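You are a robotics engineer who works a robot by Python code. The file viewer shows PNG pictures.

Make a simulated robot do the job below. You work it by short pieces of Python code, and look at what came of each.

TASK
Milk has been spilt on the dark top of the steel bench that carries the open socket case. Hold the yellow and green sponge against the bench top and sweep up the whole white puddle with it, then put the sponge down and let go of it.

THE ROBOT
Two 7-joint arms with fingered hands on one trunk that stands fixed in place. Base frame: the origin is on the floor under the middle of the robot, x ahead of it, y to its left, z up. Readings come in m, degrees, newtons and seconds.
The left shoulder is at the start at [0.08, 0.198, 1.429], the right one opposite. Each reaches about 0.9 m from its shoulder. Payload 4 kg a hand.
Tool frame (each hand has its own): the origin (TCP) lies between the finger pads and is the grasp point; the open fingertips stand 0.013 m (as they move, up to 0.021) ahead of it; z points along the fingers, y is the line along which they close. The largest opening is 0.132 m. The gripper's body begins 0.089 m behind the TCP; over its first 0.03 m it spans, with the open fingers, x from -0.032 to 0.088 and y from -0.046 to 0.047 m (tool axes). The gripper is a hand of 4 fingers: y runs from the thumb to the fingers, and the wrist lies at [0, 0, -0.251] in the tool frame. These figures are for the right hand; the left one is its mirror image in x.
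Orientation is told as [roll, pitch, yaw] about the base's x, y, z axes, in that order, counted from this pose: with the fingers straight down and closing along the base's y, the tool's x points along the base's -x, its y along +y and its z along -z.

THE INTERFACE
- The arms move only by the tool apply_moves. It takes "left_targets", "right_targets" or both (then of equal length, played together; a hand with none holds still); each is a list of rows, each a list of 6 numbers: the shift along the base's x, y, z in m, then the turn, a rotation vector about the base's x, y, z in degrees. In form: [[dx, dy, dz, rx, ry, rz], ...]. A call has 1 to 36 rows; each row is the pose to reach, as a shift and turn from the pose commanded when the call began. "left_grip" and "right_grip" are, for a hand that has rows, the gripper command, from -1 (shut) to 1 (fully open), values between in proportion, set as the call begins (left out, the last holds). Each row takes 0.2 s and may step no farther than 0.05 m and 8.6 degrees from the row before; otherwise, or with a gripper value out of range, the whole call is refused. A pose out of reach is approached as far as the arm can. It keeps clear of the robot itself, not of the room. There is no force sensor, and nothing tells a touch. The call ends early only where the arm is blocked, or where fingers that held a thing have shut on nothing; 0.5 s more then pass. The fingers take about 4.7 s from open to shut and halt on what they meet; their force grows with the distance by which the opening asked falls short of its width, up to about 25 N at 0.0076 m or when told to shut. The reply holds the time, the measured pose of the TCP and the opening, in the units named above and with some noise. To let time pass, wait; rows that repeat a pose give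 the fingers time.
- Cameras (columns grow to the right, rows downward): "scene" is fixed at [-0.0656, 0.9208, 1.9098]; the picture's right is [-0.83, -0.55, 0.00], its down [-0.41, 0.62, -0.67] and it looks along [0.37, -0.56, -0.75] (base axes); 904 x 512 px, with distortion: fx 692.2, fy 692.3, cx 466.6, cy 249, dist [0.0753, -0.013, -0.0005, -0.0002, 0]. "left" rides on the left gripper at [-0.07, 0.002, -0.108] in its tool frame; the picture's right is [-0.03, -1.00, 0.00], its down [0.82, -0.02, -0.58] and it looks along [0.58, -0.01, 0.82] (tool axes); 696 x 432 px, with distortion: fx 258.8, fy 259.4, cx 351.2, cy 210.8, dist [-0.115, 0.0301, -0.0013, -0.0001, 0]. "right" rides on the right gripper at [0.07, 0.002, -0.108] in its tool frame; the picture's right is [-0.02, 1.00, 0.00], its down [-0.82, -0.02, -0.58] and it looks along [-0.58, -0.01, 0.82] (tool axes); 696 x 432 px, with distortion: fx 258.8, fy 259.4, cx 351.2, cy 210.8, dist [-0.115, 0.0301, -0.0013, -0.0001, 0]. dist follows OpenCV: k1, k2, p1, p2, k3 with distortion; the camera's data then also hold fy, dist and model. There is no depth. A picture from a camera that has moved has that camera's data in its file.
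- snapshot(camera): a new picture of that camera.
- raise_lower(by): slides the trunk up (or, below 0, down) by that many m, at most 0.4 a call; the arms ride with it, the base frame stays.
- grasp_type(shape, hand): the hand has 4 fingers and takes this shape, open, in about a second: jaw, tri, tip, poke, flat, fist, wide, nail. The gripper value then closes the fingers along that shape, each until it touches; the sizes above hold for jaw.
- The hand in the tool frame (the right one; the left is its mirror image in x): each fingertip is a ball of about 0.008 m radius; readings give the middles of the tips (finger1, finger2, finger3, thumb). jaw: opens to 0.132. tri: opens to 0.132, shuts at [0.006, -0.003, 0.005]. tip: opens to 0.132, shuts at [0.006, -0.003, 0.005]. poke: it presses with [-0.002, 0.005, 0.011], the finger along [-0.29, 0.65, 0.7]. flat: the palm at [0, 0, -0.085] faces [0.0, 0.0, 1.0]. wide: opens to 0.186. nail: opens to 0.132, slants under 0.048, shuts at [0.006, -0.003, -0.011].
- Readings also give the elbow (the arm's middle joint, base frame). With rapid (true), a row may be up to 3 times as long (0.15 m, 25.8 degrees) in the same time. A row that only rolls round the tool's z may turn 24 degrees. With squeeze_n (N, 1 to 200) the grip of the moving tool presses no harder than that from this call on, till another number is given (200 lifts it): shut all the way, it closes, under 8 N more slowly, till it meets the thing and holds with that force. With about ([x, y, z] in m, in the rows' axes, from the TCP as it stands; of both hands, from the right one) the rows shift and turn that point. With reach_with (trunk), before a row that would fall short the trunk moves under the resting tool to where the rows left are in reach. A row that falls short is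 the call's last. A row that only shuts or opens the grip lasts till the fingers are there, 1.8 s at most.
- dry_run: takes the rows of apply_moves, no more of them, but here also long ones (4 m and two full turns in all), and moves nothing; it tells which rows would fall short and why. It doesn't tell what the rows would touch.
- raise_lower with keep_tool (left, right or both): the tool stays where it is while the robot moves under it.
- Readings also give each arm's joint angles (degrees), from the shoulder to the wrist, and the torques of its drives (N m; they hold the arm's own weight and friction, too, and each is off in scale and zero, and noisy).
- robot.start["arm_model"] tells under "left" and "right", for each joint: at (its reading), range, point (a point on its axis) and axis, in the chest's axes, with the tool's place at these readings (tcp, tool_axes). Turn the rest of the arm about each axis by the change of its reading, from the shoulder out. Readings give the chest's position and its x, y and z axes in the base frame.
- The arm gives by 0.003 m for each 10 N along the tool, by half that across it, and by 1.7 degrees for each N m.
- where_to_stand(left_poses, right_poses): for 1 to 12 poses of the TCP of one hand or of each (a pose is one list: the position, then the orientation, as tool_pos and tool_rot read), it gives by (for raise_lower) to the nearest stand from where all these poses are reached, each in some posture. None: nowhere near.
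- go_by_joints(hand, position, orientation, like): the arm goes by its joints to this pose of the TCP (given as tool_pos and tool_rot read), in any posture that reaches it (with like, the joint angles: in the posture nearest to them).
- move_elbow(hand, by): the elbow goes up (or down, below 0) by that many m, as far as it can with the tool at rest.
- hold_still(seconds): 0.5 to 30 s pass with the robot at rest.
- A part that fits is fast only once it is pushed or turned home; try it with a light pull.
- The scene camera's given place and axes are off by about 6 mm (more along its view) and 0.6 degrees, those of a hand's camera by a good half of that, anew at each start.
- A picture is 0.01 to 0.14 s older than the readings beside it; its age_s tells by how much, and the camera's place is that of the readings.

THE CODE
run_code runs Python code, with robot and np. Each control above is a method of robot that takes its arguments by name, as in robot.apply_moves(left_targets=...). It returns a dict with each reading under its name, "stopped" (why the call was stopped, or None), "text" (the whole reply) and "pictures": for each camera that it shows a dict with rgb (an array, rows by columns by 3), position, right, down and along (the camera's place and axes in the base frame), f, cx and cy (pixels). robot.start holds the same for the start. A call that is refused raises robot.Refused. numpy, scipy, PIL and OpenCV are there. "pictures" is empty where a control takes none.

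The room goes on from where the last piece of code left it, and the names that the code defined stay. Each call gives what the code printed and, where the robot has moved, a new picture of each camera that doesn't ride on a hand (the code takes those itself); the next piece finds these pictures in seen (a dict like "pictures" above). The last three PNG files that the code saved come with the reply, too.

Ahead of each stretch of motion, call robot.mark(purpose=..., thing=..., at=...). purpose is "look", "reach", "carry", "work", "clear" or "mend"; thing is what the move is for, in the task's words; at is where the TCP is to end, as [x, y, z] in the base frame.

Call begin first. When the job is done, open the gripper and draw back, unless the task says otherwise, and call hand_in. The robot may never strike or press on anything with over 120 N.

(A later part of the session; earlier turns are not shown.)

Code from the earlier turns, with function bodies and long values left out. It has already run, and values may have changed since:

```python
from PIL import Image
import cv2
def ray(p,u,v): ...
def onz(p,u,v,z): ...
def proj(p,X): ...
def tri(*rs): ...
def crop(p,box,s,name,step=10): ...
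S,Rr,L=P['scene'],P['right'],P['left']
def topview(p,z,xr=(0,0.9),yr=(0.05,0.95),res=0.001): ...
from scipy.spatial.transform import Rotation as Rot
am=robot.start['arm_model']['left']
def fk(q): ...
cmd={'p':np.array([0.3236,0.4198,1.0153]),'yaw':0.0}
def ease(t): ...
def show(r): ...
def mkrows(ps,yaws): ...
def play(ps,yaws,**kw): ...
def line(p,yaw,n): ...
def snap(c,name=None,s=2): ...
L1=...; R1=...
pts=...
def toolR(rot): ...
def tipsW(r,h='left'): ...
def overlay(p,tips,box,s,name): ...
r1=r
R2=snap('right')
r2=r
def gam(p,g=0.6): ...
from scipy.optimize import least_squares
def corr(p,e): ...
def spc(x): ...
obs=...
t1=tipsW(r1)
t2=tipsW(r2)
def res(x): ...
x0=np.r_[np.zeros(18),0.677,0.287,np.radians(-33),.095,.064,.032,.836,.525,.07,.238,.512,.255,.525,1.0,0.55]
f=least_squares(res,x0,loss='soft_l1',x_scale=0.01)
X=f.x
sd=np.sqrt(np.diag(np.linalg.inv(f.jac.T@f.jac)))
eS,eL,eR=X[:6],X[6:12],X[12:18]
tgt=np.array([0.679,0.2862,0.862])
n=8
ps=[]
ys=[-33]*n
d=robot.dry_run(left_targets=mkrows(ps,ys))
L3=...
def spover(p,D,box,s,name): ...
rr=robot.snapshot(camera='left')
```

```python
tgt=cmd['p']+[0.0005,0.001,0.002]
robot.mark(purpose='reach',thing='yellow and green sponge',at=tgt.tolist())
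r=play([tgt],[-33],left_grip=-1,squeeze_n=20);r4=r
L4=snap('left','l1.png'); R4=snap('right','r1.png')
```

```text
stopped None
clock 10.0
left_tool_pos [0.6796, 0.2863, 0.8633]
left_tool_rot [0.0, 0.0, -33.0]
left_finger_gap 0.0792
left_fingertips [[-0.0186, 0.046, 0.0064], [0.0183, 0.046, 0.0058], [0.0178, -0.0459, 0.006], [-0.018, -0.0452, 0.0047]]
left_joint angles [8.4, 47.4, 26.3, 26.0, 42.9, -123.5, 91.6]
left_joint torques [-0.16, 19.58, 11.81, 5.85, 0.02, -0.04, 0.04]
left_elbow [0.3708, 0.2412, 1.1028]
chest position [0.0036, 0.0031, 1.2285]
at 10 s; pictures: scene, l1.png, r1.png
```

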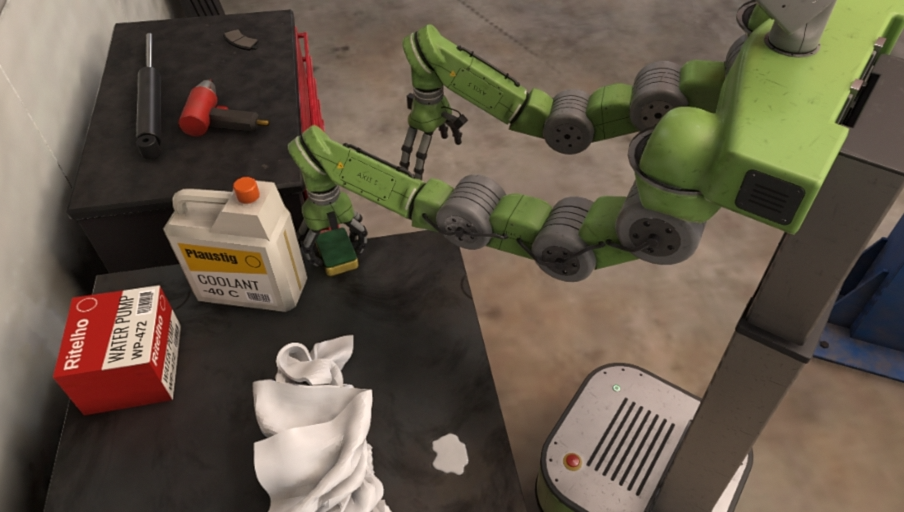

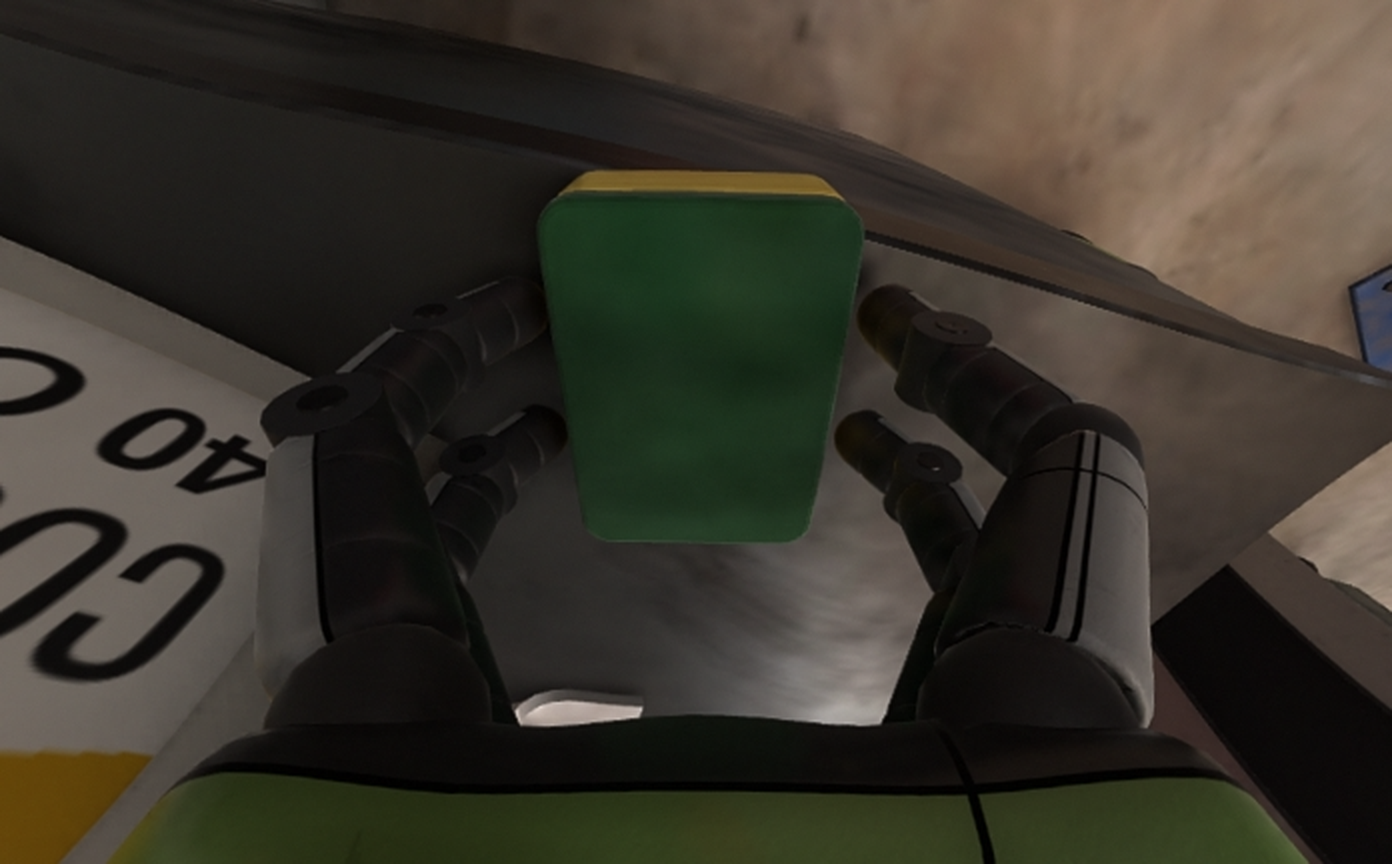

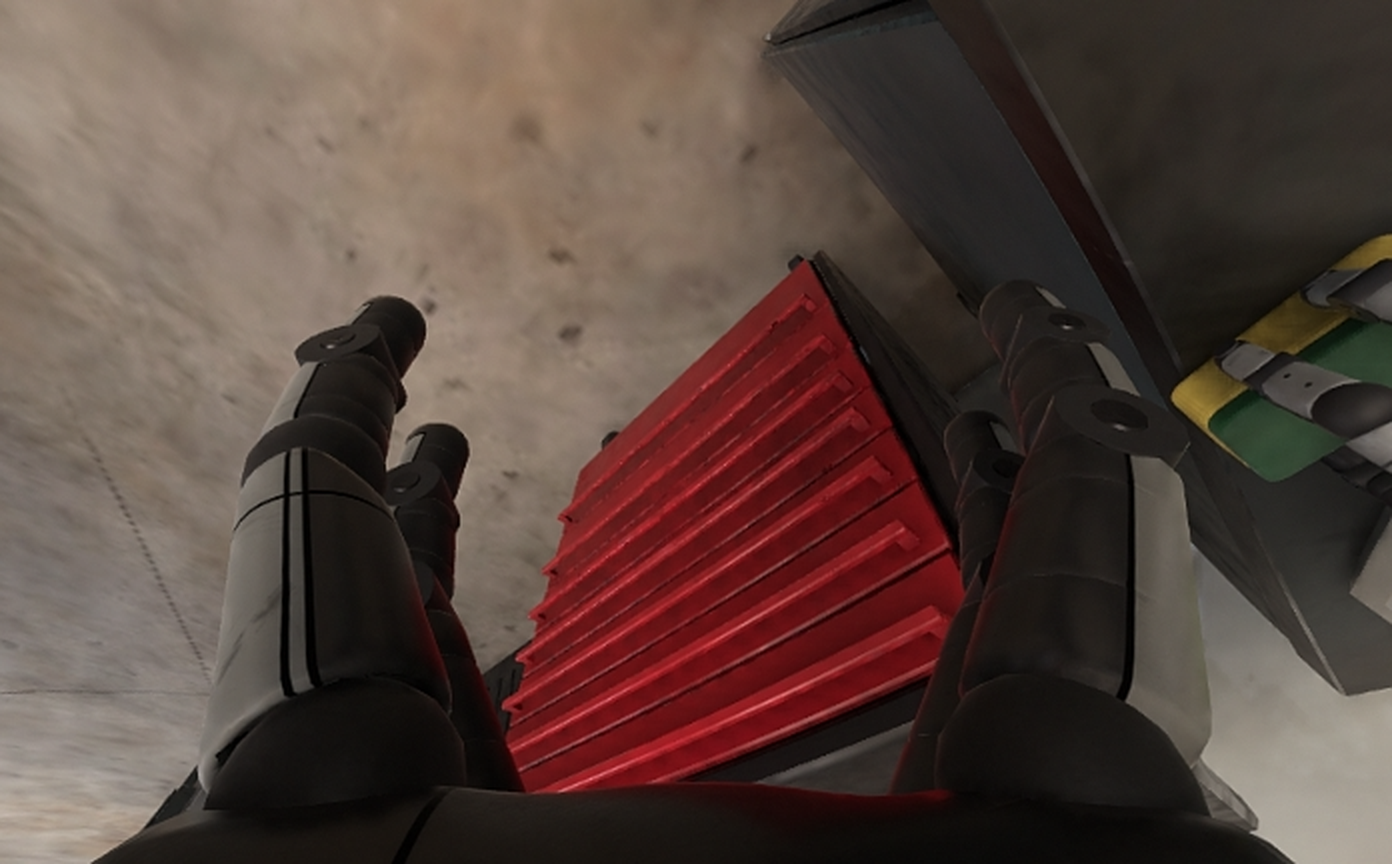

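```python
r=play([cmd['p']],[-33],left_grip=-1,squeeze_n=20);r4=r
L4=snap('left','l1.png'); R4=snap('right','r1.png')
pud=np.array([0.2377,0.510]);sd_=np.array([-1,1])/2**.5;nd=np.array([1,1])/2**.5
for p,e in [(S,eS),(L,eL)]:
    vv,uu=np.nonzero(p['pm']);q=corr(p,e)
    W=np.array([onz(q,a,b,0.8415)[:2] for a,b in zip(uu,vv)])-pud
    print((W@sd_).min(),(W@sd_).max(),(W@nd).min(),(W@nd).max())
def bez(c,t):
    c=[np.array(a,float) for a in c]
    while len(c)>1: c=[a+(b-a)*t for a,b in zip(c,c[1:])]
    return c[0]
st=np.r_[pud-0.082*sd_,0.872]
n=17
ctrl=[cmd['p'],cmd['p']+[0,-0.005,0.08],[0.5,0.25,0.93],st+[0.02,-0.02,0.06],st]
ps=[bez(ctrl,0.5*ease((i+1)/n)+0.5*(i+1)/n) for i in range(n)]
ys=[-33+78*(lambda t:0.5*ease(t)+0.5*t)(np.clip((i+1-4)/12,0,1)) for i in range(n)]
print(np.c_[ps,ys]);print(np.linalg.norm(np.diff([cmd['p']]+ps,axis=0),axis=1))
print(robot.dry_run(left_targets=mkrows(ps+[st-[0,0,0.012],np.r_[pud+0.085*sd_,0.86]],ys+[45,45]))['text'])
```

```text
stopped None
clock 11.2
left_tool_pos [0.6796, 0.2862, 0.8632]
left_tool_rot [0.0, 0.0, -33.0]
left_finger_gap 0.0521
left_fingertips [[-0.0183, 0.0361, 0.0054], [0.0185, 0.0361, 0.0054], [0.0178, -0.0352, 0.0052], [-0.0178, -0.0343, 0.006]]
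left_joint angles [8.4, 47.4, 26.3, 26.0, 42.9, -123.5, 91.6]
left_joint torques [-0.23, 19.12, 12.25, 6.07, -0.03, 0.0, 0.07]
left_elbow [0.3708, 0.2412, 1.1028]
chest position [0.0036, 0.0031, 1.2285]
-0.0349502895242658 0.035140424772553094 -0.026274560395340582 0.029739804359066514
-0.03381442507565487 0.036666360953408424 -0.02652688539983078 0.028912626117883203
[[  0.6783   0.2864   0.8744 -33.    ]
 [  0.6733   0.2851   0.8857 -33.    ]
 [  0.663    0.2838   0.8969 -33.    ]
 [  0.6462   0.2833   0.9069 -33.    ]
 [  0.6225   0.2847   0.915  -28.9826]
 [  0.5924   0.2892   0.921  -23.6111]
 [  0.5568   0.2976   0.9248 -17.1562]
 [  0.5176   0.3105   0.9263  -9.8889]
 [  0.4768   0.3275   0.9257  -2.0799]
 [  0.4368   0.3478   0.9232   6.    ]
 [  0.3997   0.3699   0.9189  14.0799]
 [  0.3673   0.3919   0.913   21.8889]
 [  0.3409   0.4119   0.9058  29.1562]
 [  0.3211   0.4285   0.8975  35.6111]
 [  0.3076   0.4406   0.8886  40.9826]
 [  0.2996   0.4482   0.8798  45.    ]
 [  0.2957   0.452    0.872   45.    ]]
[0.0105 0.0125 0.0153 0.0195 0.0251 0.0311 0.0367 0.0413 0.0442 0.045
 0.0434 0.0396 0.0339 0.0271 0.0202 0.0141 0.0095]
left hand would fall short: row 10, 11, 12, 13, 14, 15, 16, 17, 18, 19 (row 10: joint 3, 6 at its end (1 is at the shoulder); short by 0.024 m and 4.0 degrees; another posture of the arm reaches the last pose; with reach_with the robot looks for a place from which the rows are in reach)
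left fingertips at the last pose, as now bent (base frame): [[0.164, 0.608, 0.853], [0.139, 0.582, 0.853], [0.189, 0.532, 0.853], [0.214, 0.558, 0.853]]
at 11 s; pictures: scene, l1.png, r1.png
```

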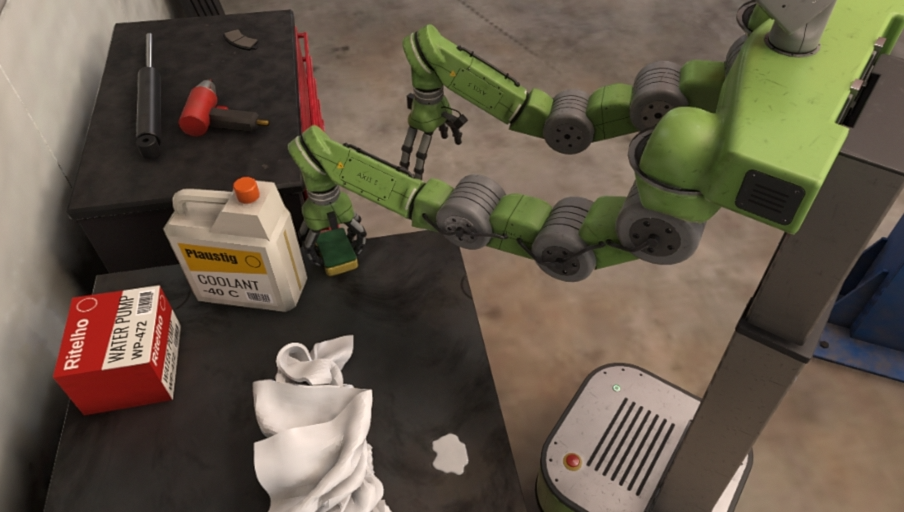

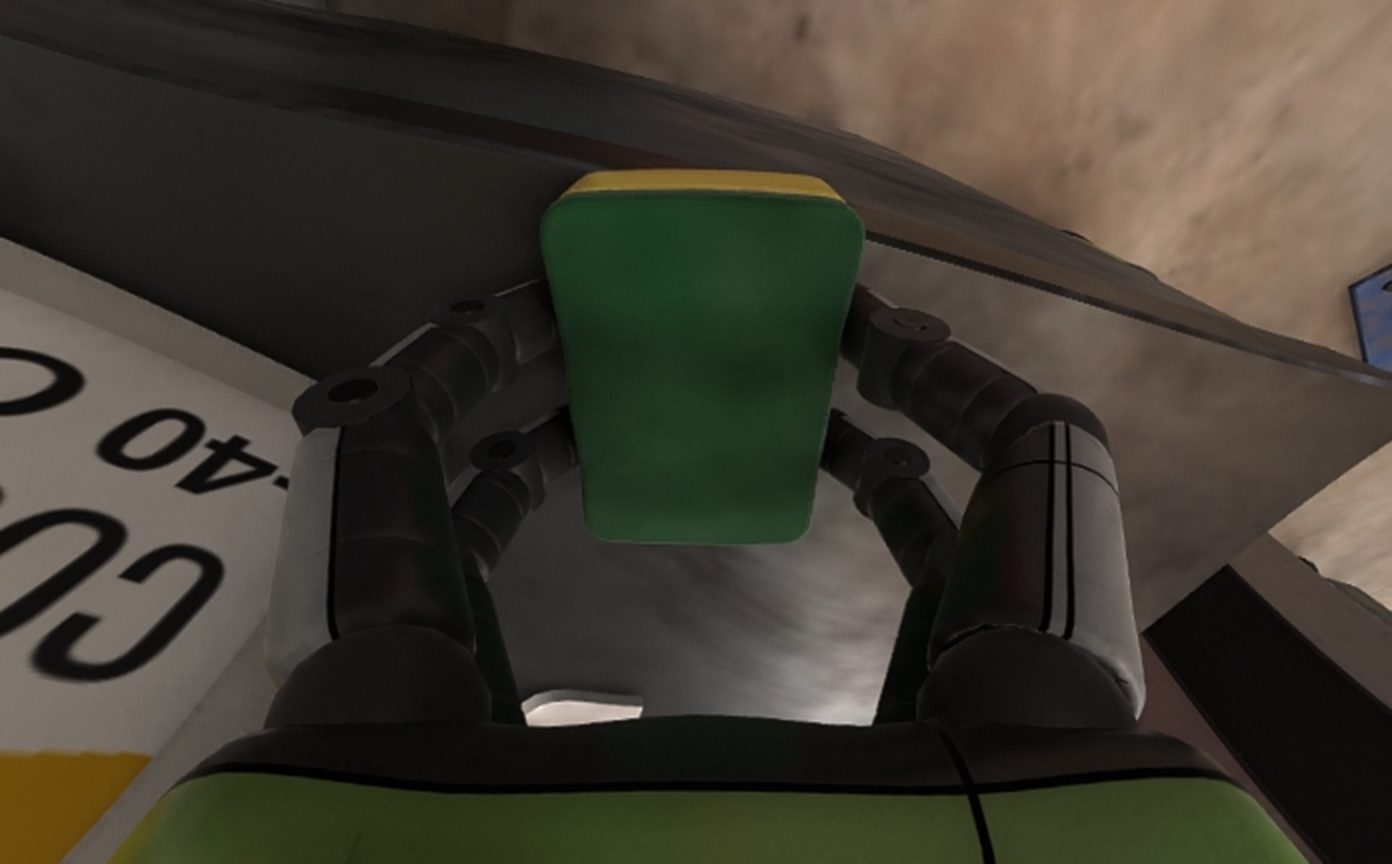

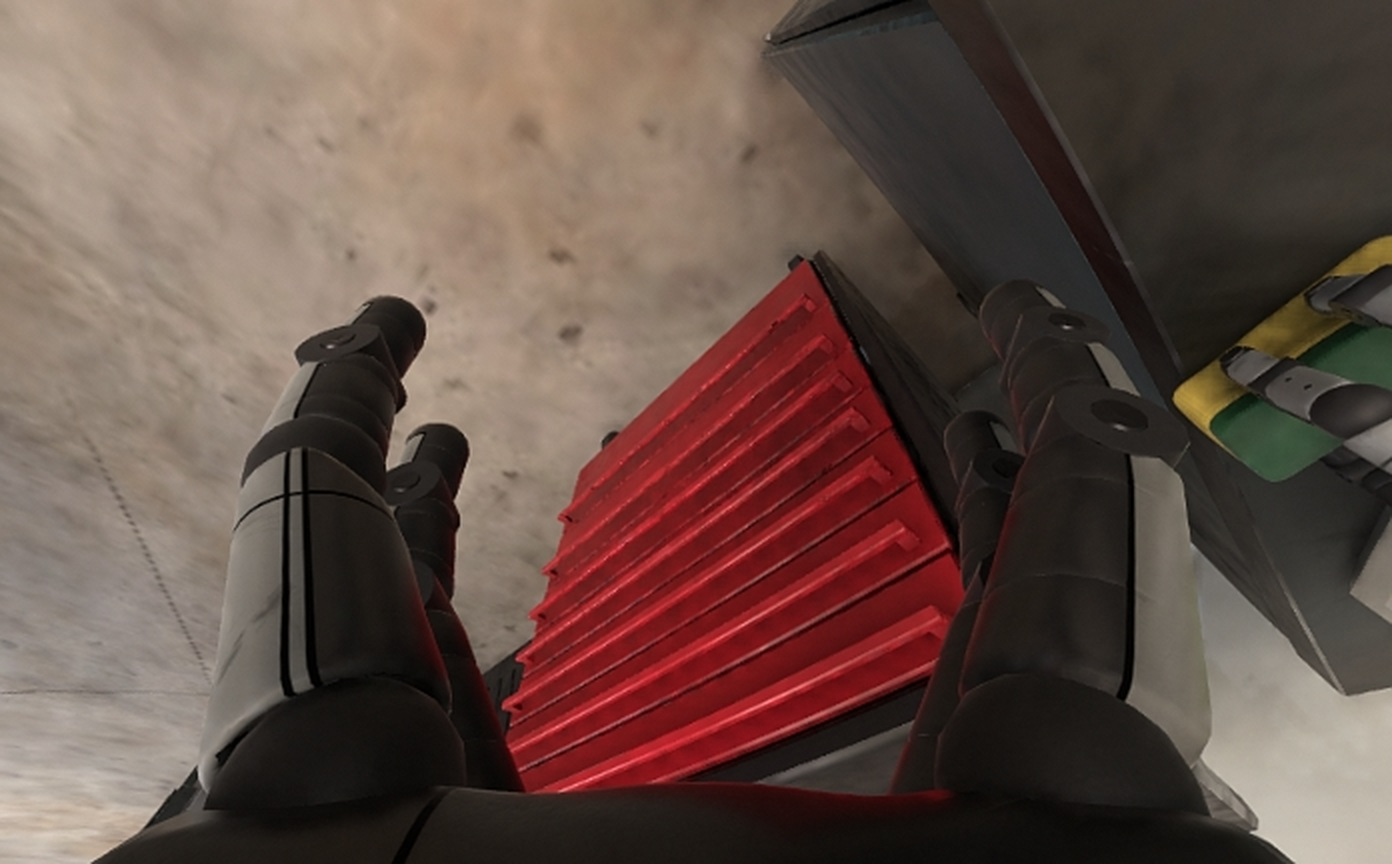

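```python
lo,hi=np.array(am['range']).T
def ik(p,yaw,cz,q0,m=4):
    Rt=toolR([0,0,yaw]);pc=np.array(p)-[0.0036+0.002,0.003,cz-0.004]
    def f(q):
        _,_,t,T=fk(q)
        return np.r_[(t-pc)*100,Rot.from_matrix(Rot.from_matrix(T.T).as_matrix()@Rt.T).as_rotvec()*20,(q-q0)*1e-3]
    s=least_squares(f,np.clip(q0,lo+m+.1,hi-m-.1),bounds=(lo+m,hi-m));return s.x,np.linalg.norm(s.fun[:6])
q0=np.array(am['at'])
for up in [0.04,0.06,0.08,0.10,0.12]:
    for p in [st+[0,0,0.03],st-[0,0,0.012],np.r_[pud+0.085*sd_,0.86]]:
        q,e=ik(p,45,1.2285+up,q0);pp=fk(q)[0];print(up,p,np.round(q),round(e,3),np.round(pp[2:4,2]+1.2285+up,3))
print(robot.where_to_stand(left_poses=[[*(st+[0,0,0.02]),0,0,45],[*(pud+0.085*sd_),0.86,0,0,45],[0.4,0.37,0.92,0,0,14]])['text'])
```

```text
0.04 [0.2957 0.452  0.902 ] [  50.  -42.   91.   66.   65. -154.  150.] 0.0 [1.144 1.061]
0.04 [0.2957 0.452  0.86  ] [  50.  -39.   82.   69.   57. -144.  142.] 0.0 [1.139 1.039]
0.04 [0.1776 0.5701 0.86  ] [  76.  -22.   72.   63.   59. -147.  119.] 0.0 [1.114 1.033]
0.06 [0.2957 0.452  0.902 ] [  50.  -42.   88.   66.   60. -148.  145.] 0.0 [1.163 1.074]
0.06 [0.2957 0.452  0.86  ] [  50.  -38.   76.   71.   55. -141.  140.] 0.0 [1.156 1.047]
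0.06 [0.1776 0.5701 0.86  ] [  76.  -21.   67.   65.   56. -143.  116.] 0.0 [1.133 1.042]
0.08 [0.2957 0.452  0.902 ] [  50.  -40.   82.   69.   58. -145.  143.] 0.0 [1.179 1.08 ]
0.08 [0.2957 0.452  0.86  ] [  50.  -36.   71.   72.   52. -137.  137.] 0.0 [1.173 1.057]
0.08 [0.1776 0.5701 0.86  ] [  76.  -20.   63.   66.   53. -139.  113.] 0.0 [1.152 1.053]
0.1 [0.2957 0.452  0.902 ] [  50.  -38.   77.   70.   55. -142.  140.] 0.0 [1.196 1.089]
0.1 [0.2957 0.452  0.86  ] [  50.  -34.   67.   72.   49. -134.  134.] 0.0 [1.19  1.069]
0.1 [0.1776 0.5701 0.86  ] [  76.  -19.   59.   66.   50. -135.  110.] 0.0 [1.171 1.065]
0.12 [0.2957 0.452  0.902 ] [  50.  -36.   72.   72.   52. -138.  138.] 0.0 [1.213 1.098]
0.12 [0.2957 0.452  0.86  ] [  50.  -33.   63.   72.   47. -129.  132.] 0.0 [1.208 1.082]
0.12 [0.1776 0.5701 0.86  ] [  76.  -19.   56.   66.   47. -130.  106.] 0.0 [1.19  1.079]
by: 0.1
at 11 s; pictures: scene
```

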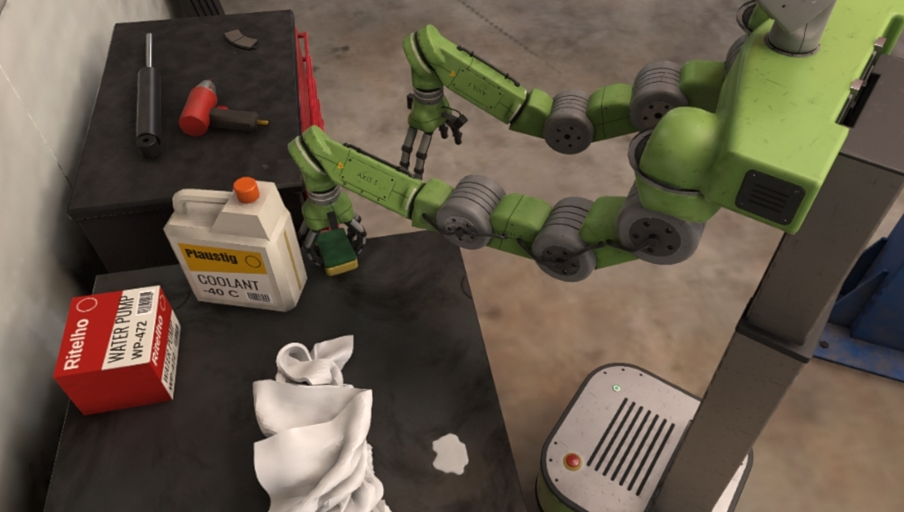

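```python
robot.mark(purpose='carry',thing='yellow and green sponge',at=st.tolist())
r=robot.raise_lower(by=0.09);show(r)
L5=snap('left','l0.png')
cmd['p']=np.array(r['left_tool_pos'])+[0,0.0005,0.0005]
n=15
ctrl=[cmd['p'],[0.55,0.265,0.953],st+[0.08,-0.08,0.05],st]
ps=[bez(ctrl,0.7*ease((i+1)/n)+0.3*(i+1)/n) for i in range(n)]
ys=[-33+78*(lambda t:0.5*ease(t)+0.5*t)(np.clip((i+1-3)/12,0,1)) for i in range(n)]
print(np.linalg.norm(np.diff([cmd['p']]+ps,axis=0),axis=1))
d=robot.dry_run(left_targets=mkrows(ps+[st-[0,0,0.012],np.r_[pud+0.085*sd_,0.86]],ys+[45,45]));print(d['text'])
if 'fall short' not in d['text'] and r['left_finger_gap']>0.04:
    r=play(ps,ys);r6=r
    L6=snap('left','l1.png')
```

```text
stopped None
clock 12.8
left_tool_pos [0.6789, 0.2872, 0.9519]
left_tool_rot [0.0, 0.1, -33.0]
left_finger_gap 0.0508
left_fingertips [[-0.0178, 0.0408, 0.0042], [0.0182, 0.0411, 0.0052], [0.0184, -0.0275, 0.0063], [-0.0171, -0.0319, 0.0062]]
left_joint angles [8.4, 47.8, 25.2, 26.9, 43.2, -124.1, 91.9]
left_joint torques [-0.53, 19.07, 12.49, 6.35, 0.09, -0.12, 0.06]
left_elbow [0.3733, 0.2398, 1.1912]
chest position [0.0062, 0.002, 1.3173]
[0.0114 0.0181 0.0241 0.0297 0.0346 0.0386 0.0413 0.0424 0.0418 0.0393
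 0.0353 0.0301 0.0241 0.0177 0.0109]
every row is in reach
left fingertips at the last pose, as now bent (base frame): [[0.162, 0.611, 0.856], [0.137, 0.585, 0.856], [0.185, 0.537, 0.855], [0.214, 0.559, 0.855]]
stopped None
clock 17.0
left_tool_pos [0.2972, 0.4502, 0.8746]
left_tool_rot [0.0, 0.1, 44.9]
left_finger_gap 0.02
left_fingertips [[-0.0182, 0.0227, 0.0038], [0.0179, 0.0255, 0.0044], [0.0181, -0.0038, 0.0046], [-0.0181, -0.0089, 0.0023]]
left_joint angles [49.7, -39.1, 78.3, 66.6, 49.9, -134.1, 135.1]
left_joint torques [0.11, 5.05, 10.78, 6.55, 0.0, -0.09, 0.03]
left_elbow [0.0994, 0.2174, 1.0819]
chest position [0.0026, 0.0018, 1.3171]
at 17 s; pictures: scene, l0.png, l1.png
```

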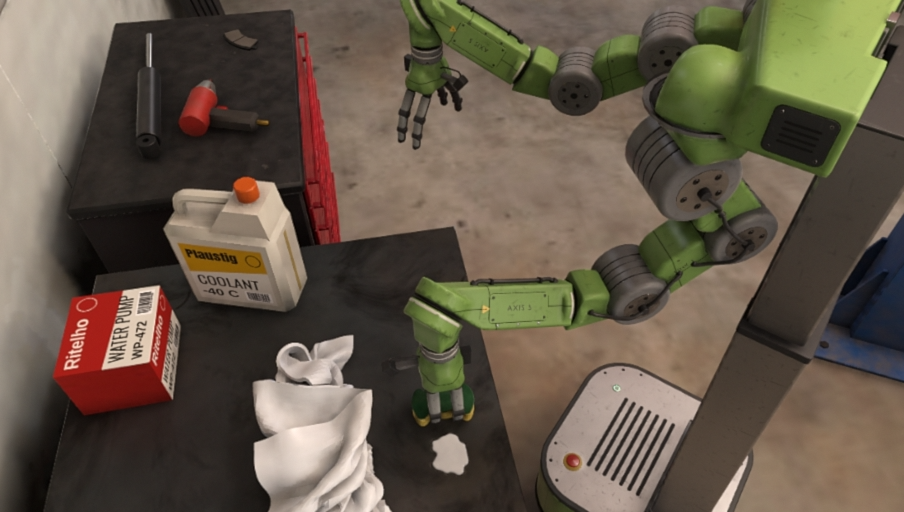

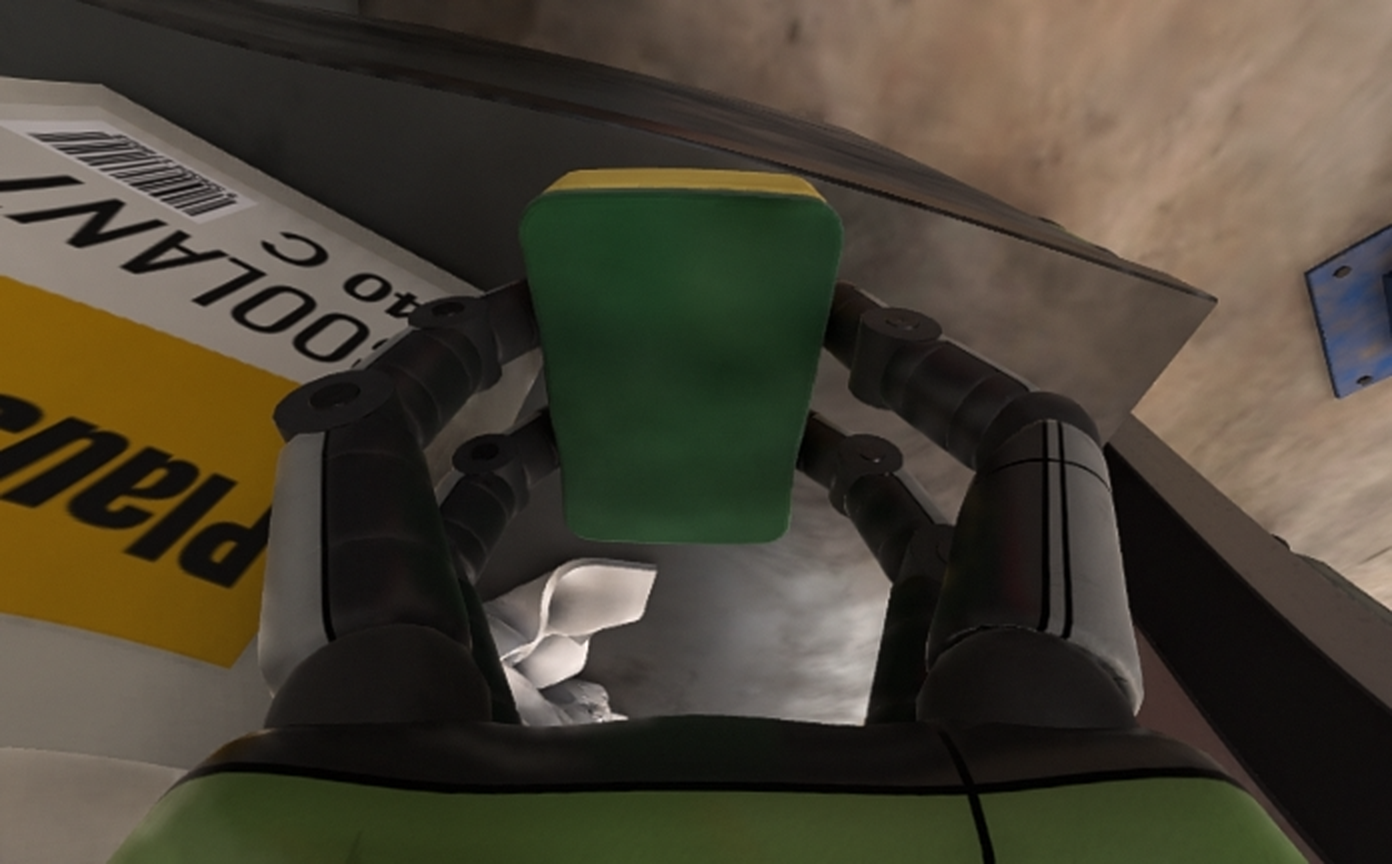

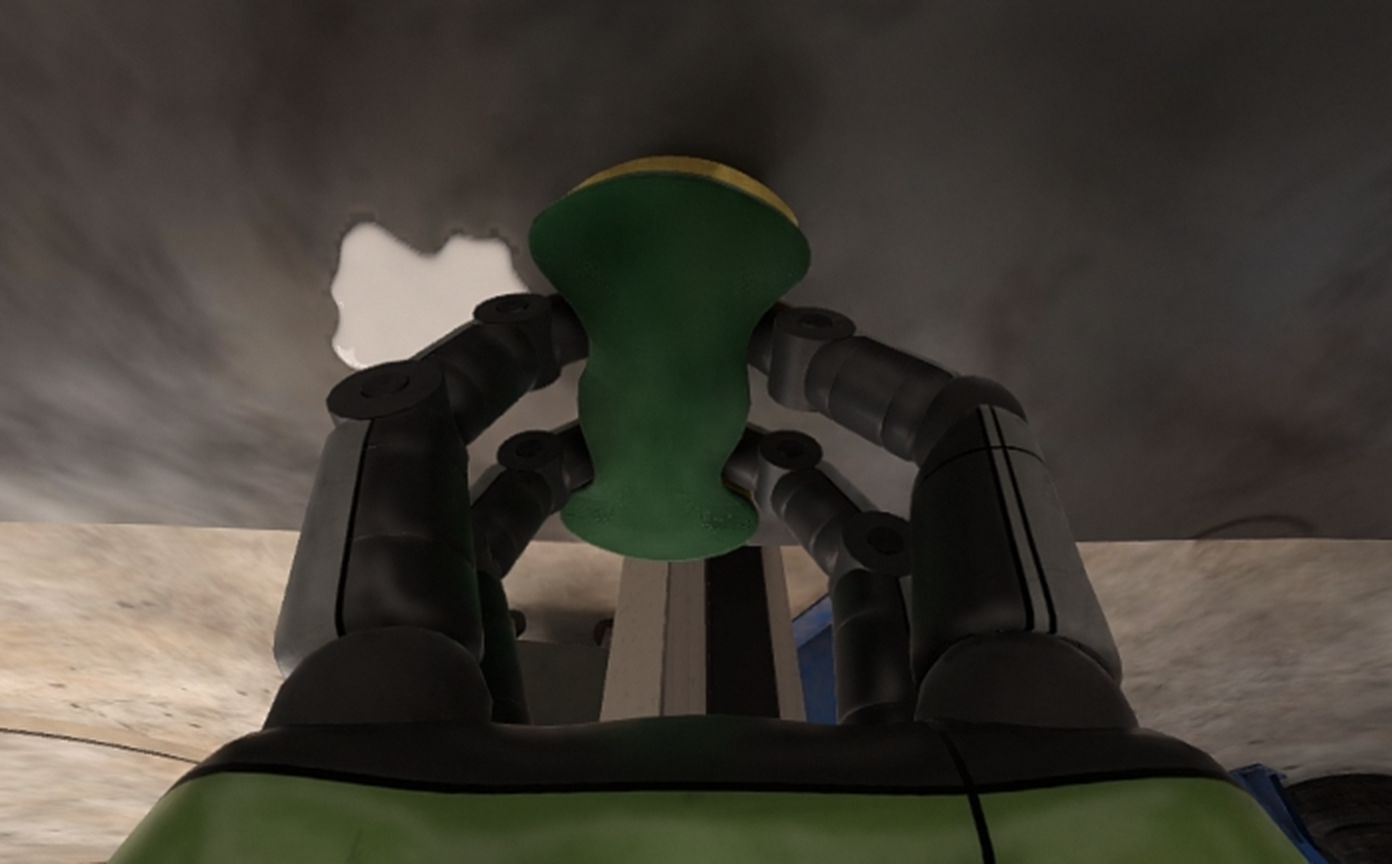

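```python
tgt=np.r_[cmd['p'][:2],0.858]
robot.mark(purpose='work',thing='white puddle of milk',at=tgt.tolist())
ps,ys=line(tgt,45,4)
r=play(ps,ys,left_grip=-0.48);r7=r
L7=snap('left','l1.png');S7=snap('scene');crop(gam(S7),(390,370,510,490),8,'a.png')
```

```text
stopped None
clock 18.3
left_tool_pos [0.2962, 0.45, 0.8594]
left_tool_rot [-0.2, 0.1, 44.9]
left_finger_gap 0.0308
left_fingertips [[-0.0181, 0.0183, 0.0033], [0.0184, 0.0188, 0.0031], [0.0176, -0.0179, 0.003], [-0.0192, -0.0191, 0.0039]]
left_joint angles [49.9, -38.4, 75.6, 66.8, 47.9, -131.1, 132.8]
left_joint torques [-0.11, 5.89, 10.18, 5.77, -0.15, 0.06, 0.01]
left_elbow [0.0978, 0.2154, 1.0722]
chest position [0.0025, 0.0015, 1.3171]
at 18 s; pictures: scene, l1.png, a.png
```

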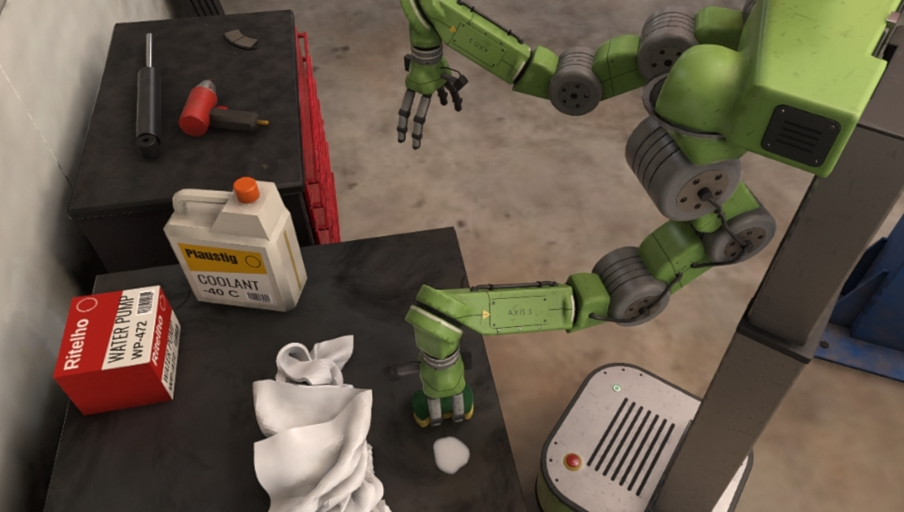

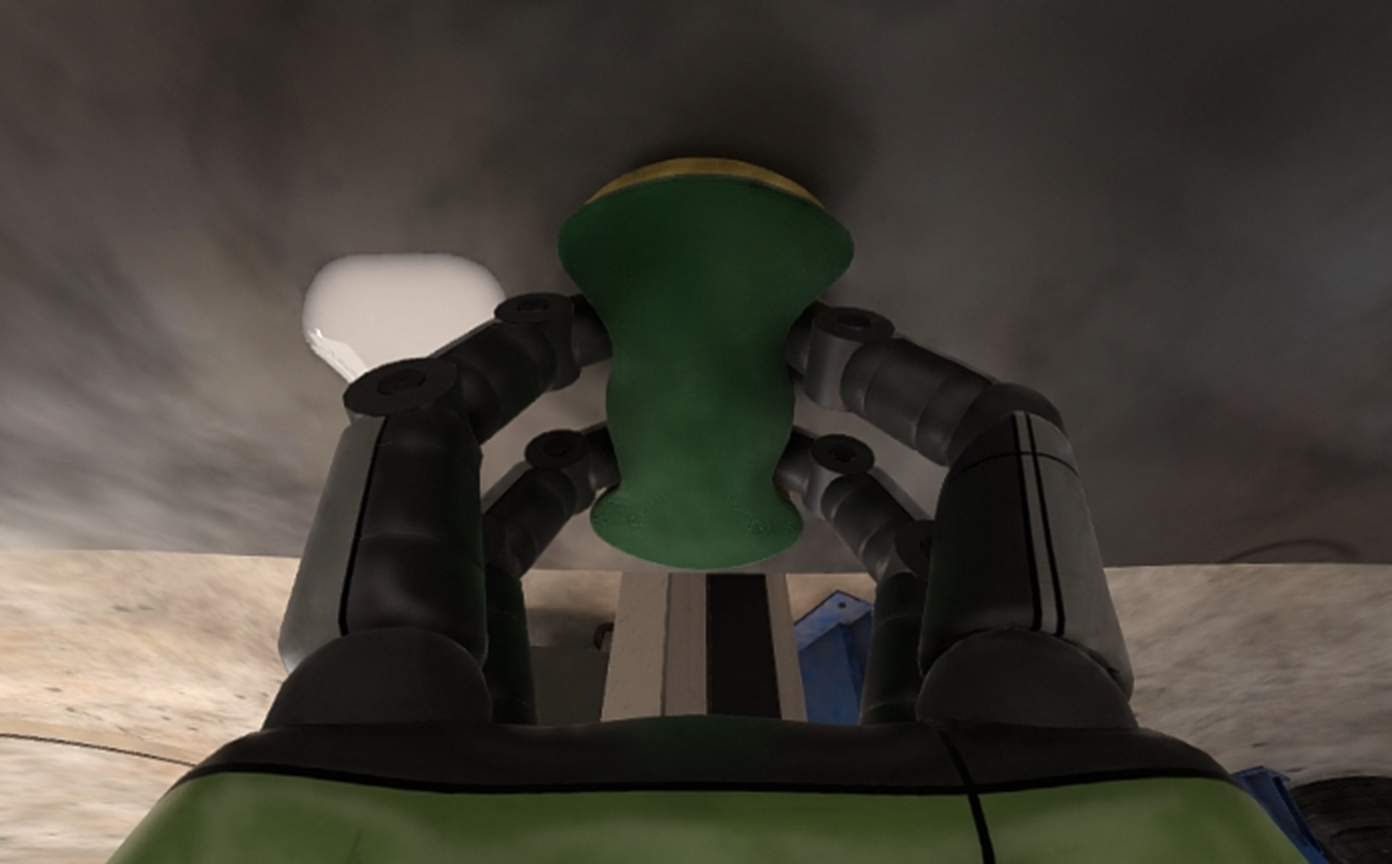

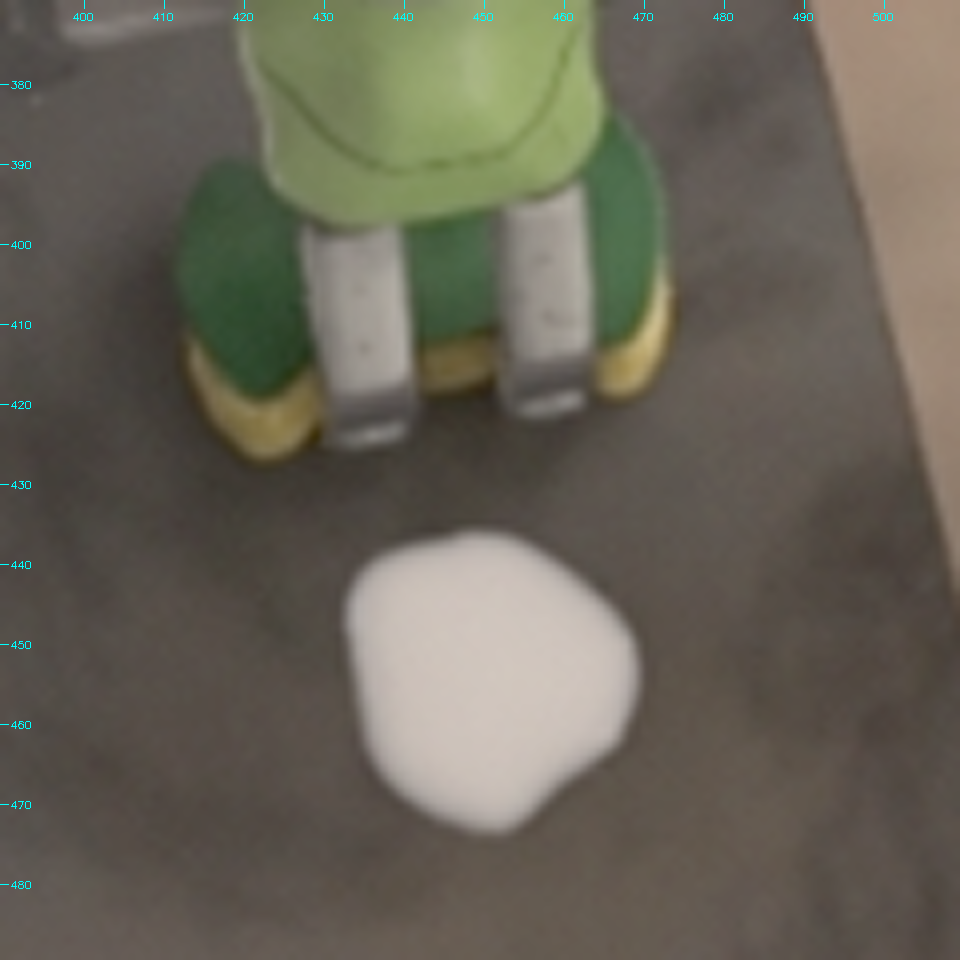

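```python
zw=0.8555
tgt=np.r_[pud+0.075*sd_,zw];n=22
p0=cmd['p'].copy()
w=np.ones(n);w[0]=w[-1]=0.4;w[1]=w[-2]=0.8;ts=np.cumsum(w)/w.sum()
ps=[np.r_[p0[:2]+(tgt[:2]-p0[:2])*t,p0[2]+(zw-p0[2])*min(1,(i+1)/2)] for i,t in enumerate(ts)]
robot.mark(purpose='work',thing='white puddle of milk',at=tgt.tolist())
r=play(ps,[45]*n);r8=r
L8=snap('left','l1.png');S8=snap('scene');crop(gam(S8),(380,372,540,512),6,'a.png')
```

```text
stopped None
clock 23.1
left_tool_pos [0.1865, 0.5621, 0.8583]
left_tool_rot [0.0, 0.0, 45.1]
left_finger_gap 0.0343
left_fingertips [[-0.0182, 0.0285, 0.0061], [0.0184, 0.0286, 0.0058], [0.0184, -0.0273, 0.0063], [-0.0183, -0.0265, 0.0062]]
left_joint angles [74.3, -24.4, 69.3, 60.0, 49.1, -132.6, 109.6]
left_joint torques [0.54, 6.67, 9.03, 4.91, -0.62, -0.21, -0.03]
left_elbow [0.1008, 0.2713, 1.0662]
chest position [0.0028, 0.0004, 1.3143]
at 23 s; pictures: scene, l1.png, a.png
```

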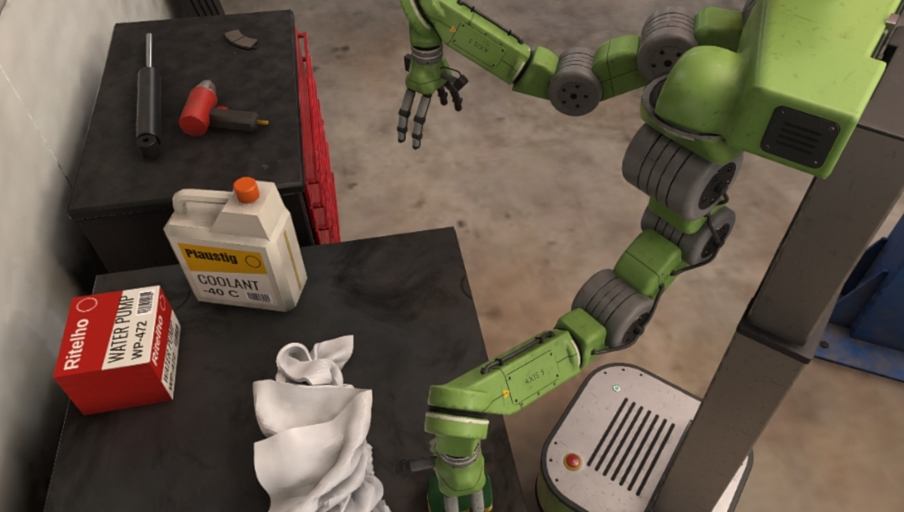

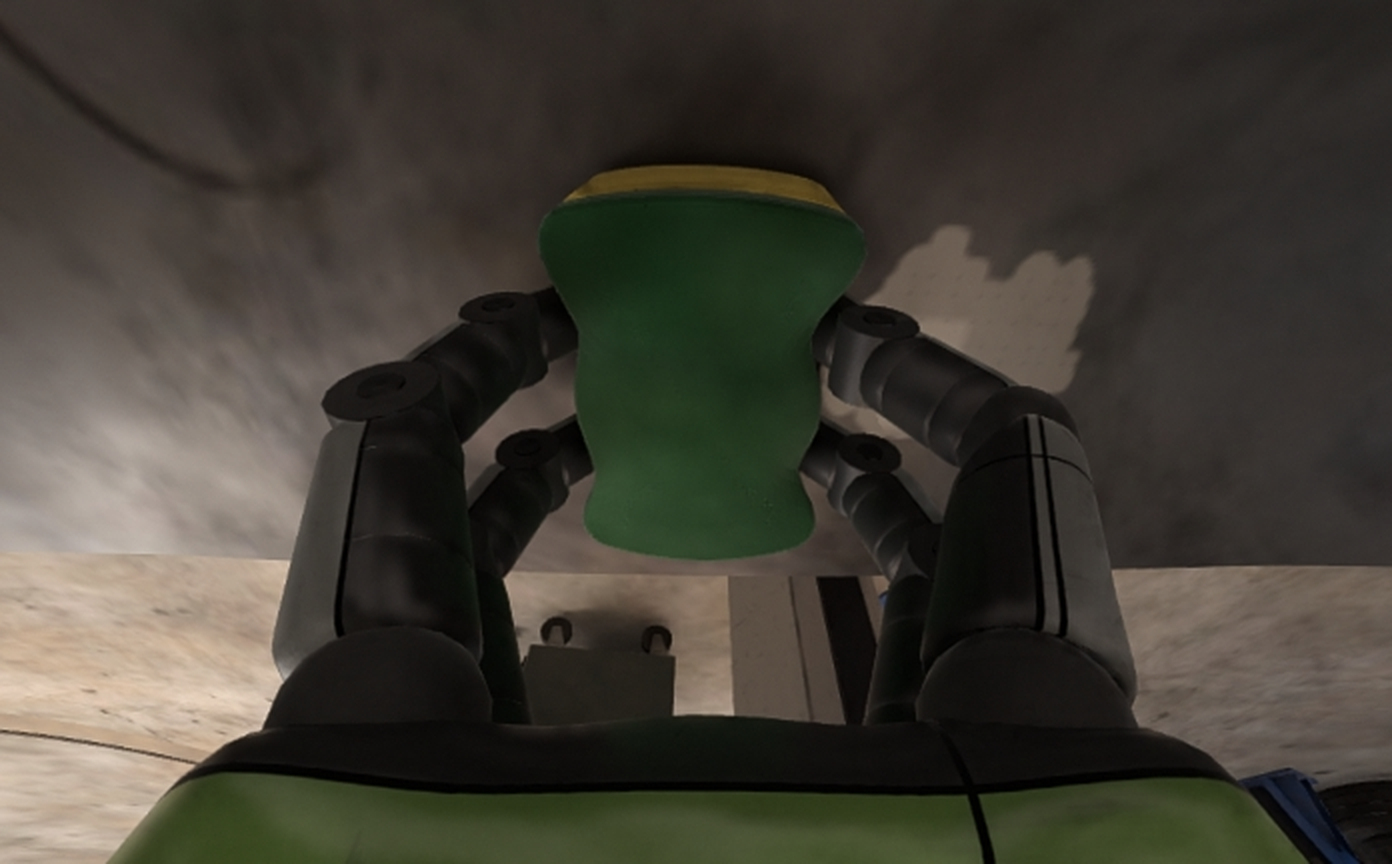

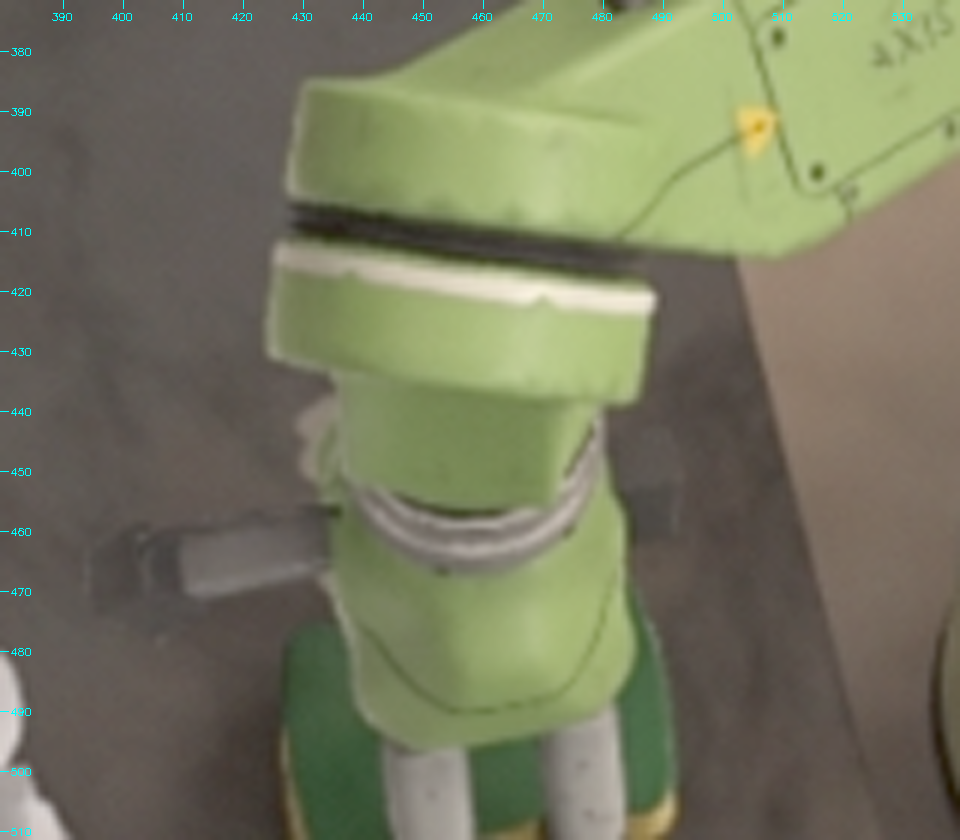

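```python
def stroke(s,off,z,n):
    tgt=np.r_[pud+s*sd_+off*nd,z];p0=cmd['p'].copy()
    w=np.ones(n);w[0]=w[-1]=0.4;w[1]=w[-2]=0.8;ts=np.cumsum(w)/w.sum()
    ps=[np.r_[p0[:2]+(tgt[:2]-p0[:2])*t,p0[2]+(z-p0[2])*min(1,(i+1)/2)] for i,t in enumerate(ts)]
    robot.mark(purpose='work',thing='white puddle of milk',at=tgt.tolist())
    return play(ps,[45]*n)
r=stroke(-0.088,0.002,0.8545,20);r9=r
L9=snap('left','l1.png');S9=snap('scene');crop(gam(S9),(380,372,540,512),6,'a.png')
```

```text
stopped None
clock 27.4
left_tool_pos [0.3006, 0.4498, 0.8577]
left_tool_rot [0.3, -0.2, 45.2]
left_finger_gap 0.0343
left_fingertips [[-0.0178, 0.0296, 0.0073], [0.0182, 0.0299, 0.0062], [0.0174, -0.0263, 0.0067], [-0.0173, -0.0256, 0.0059]]
left_joint angles [48.6, -37.9, 75.6, 66.4, 47.1, -130.6, 133.9]
left_joint torques [-1.1, 3.81, 8.59, 4.26, 0.63, 0.42, 0.05]
left_elbow [0.099, 0.2207, 1.0723]
chest position [0.0017, 0.0009, 1.3151]
at 27 s; pictures: scene, l1.png, a.png
```

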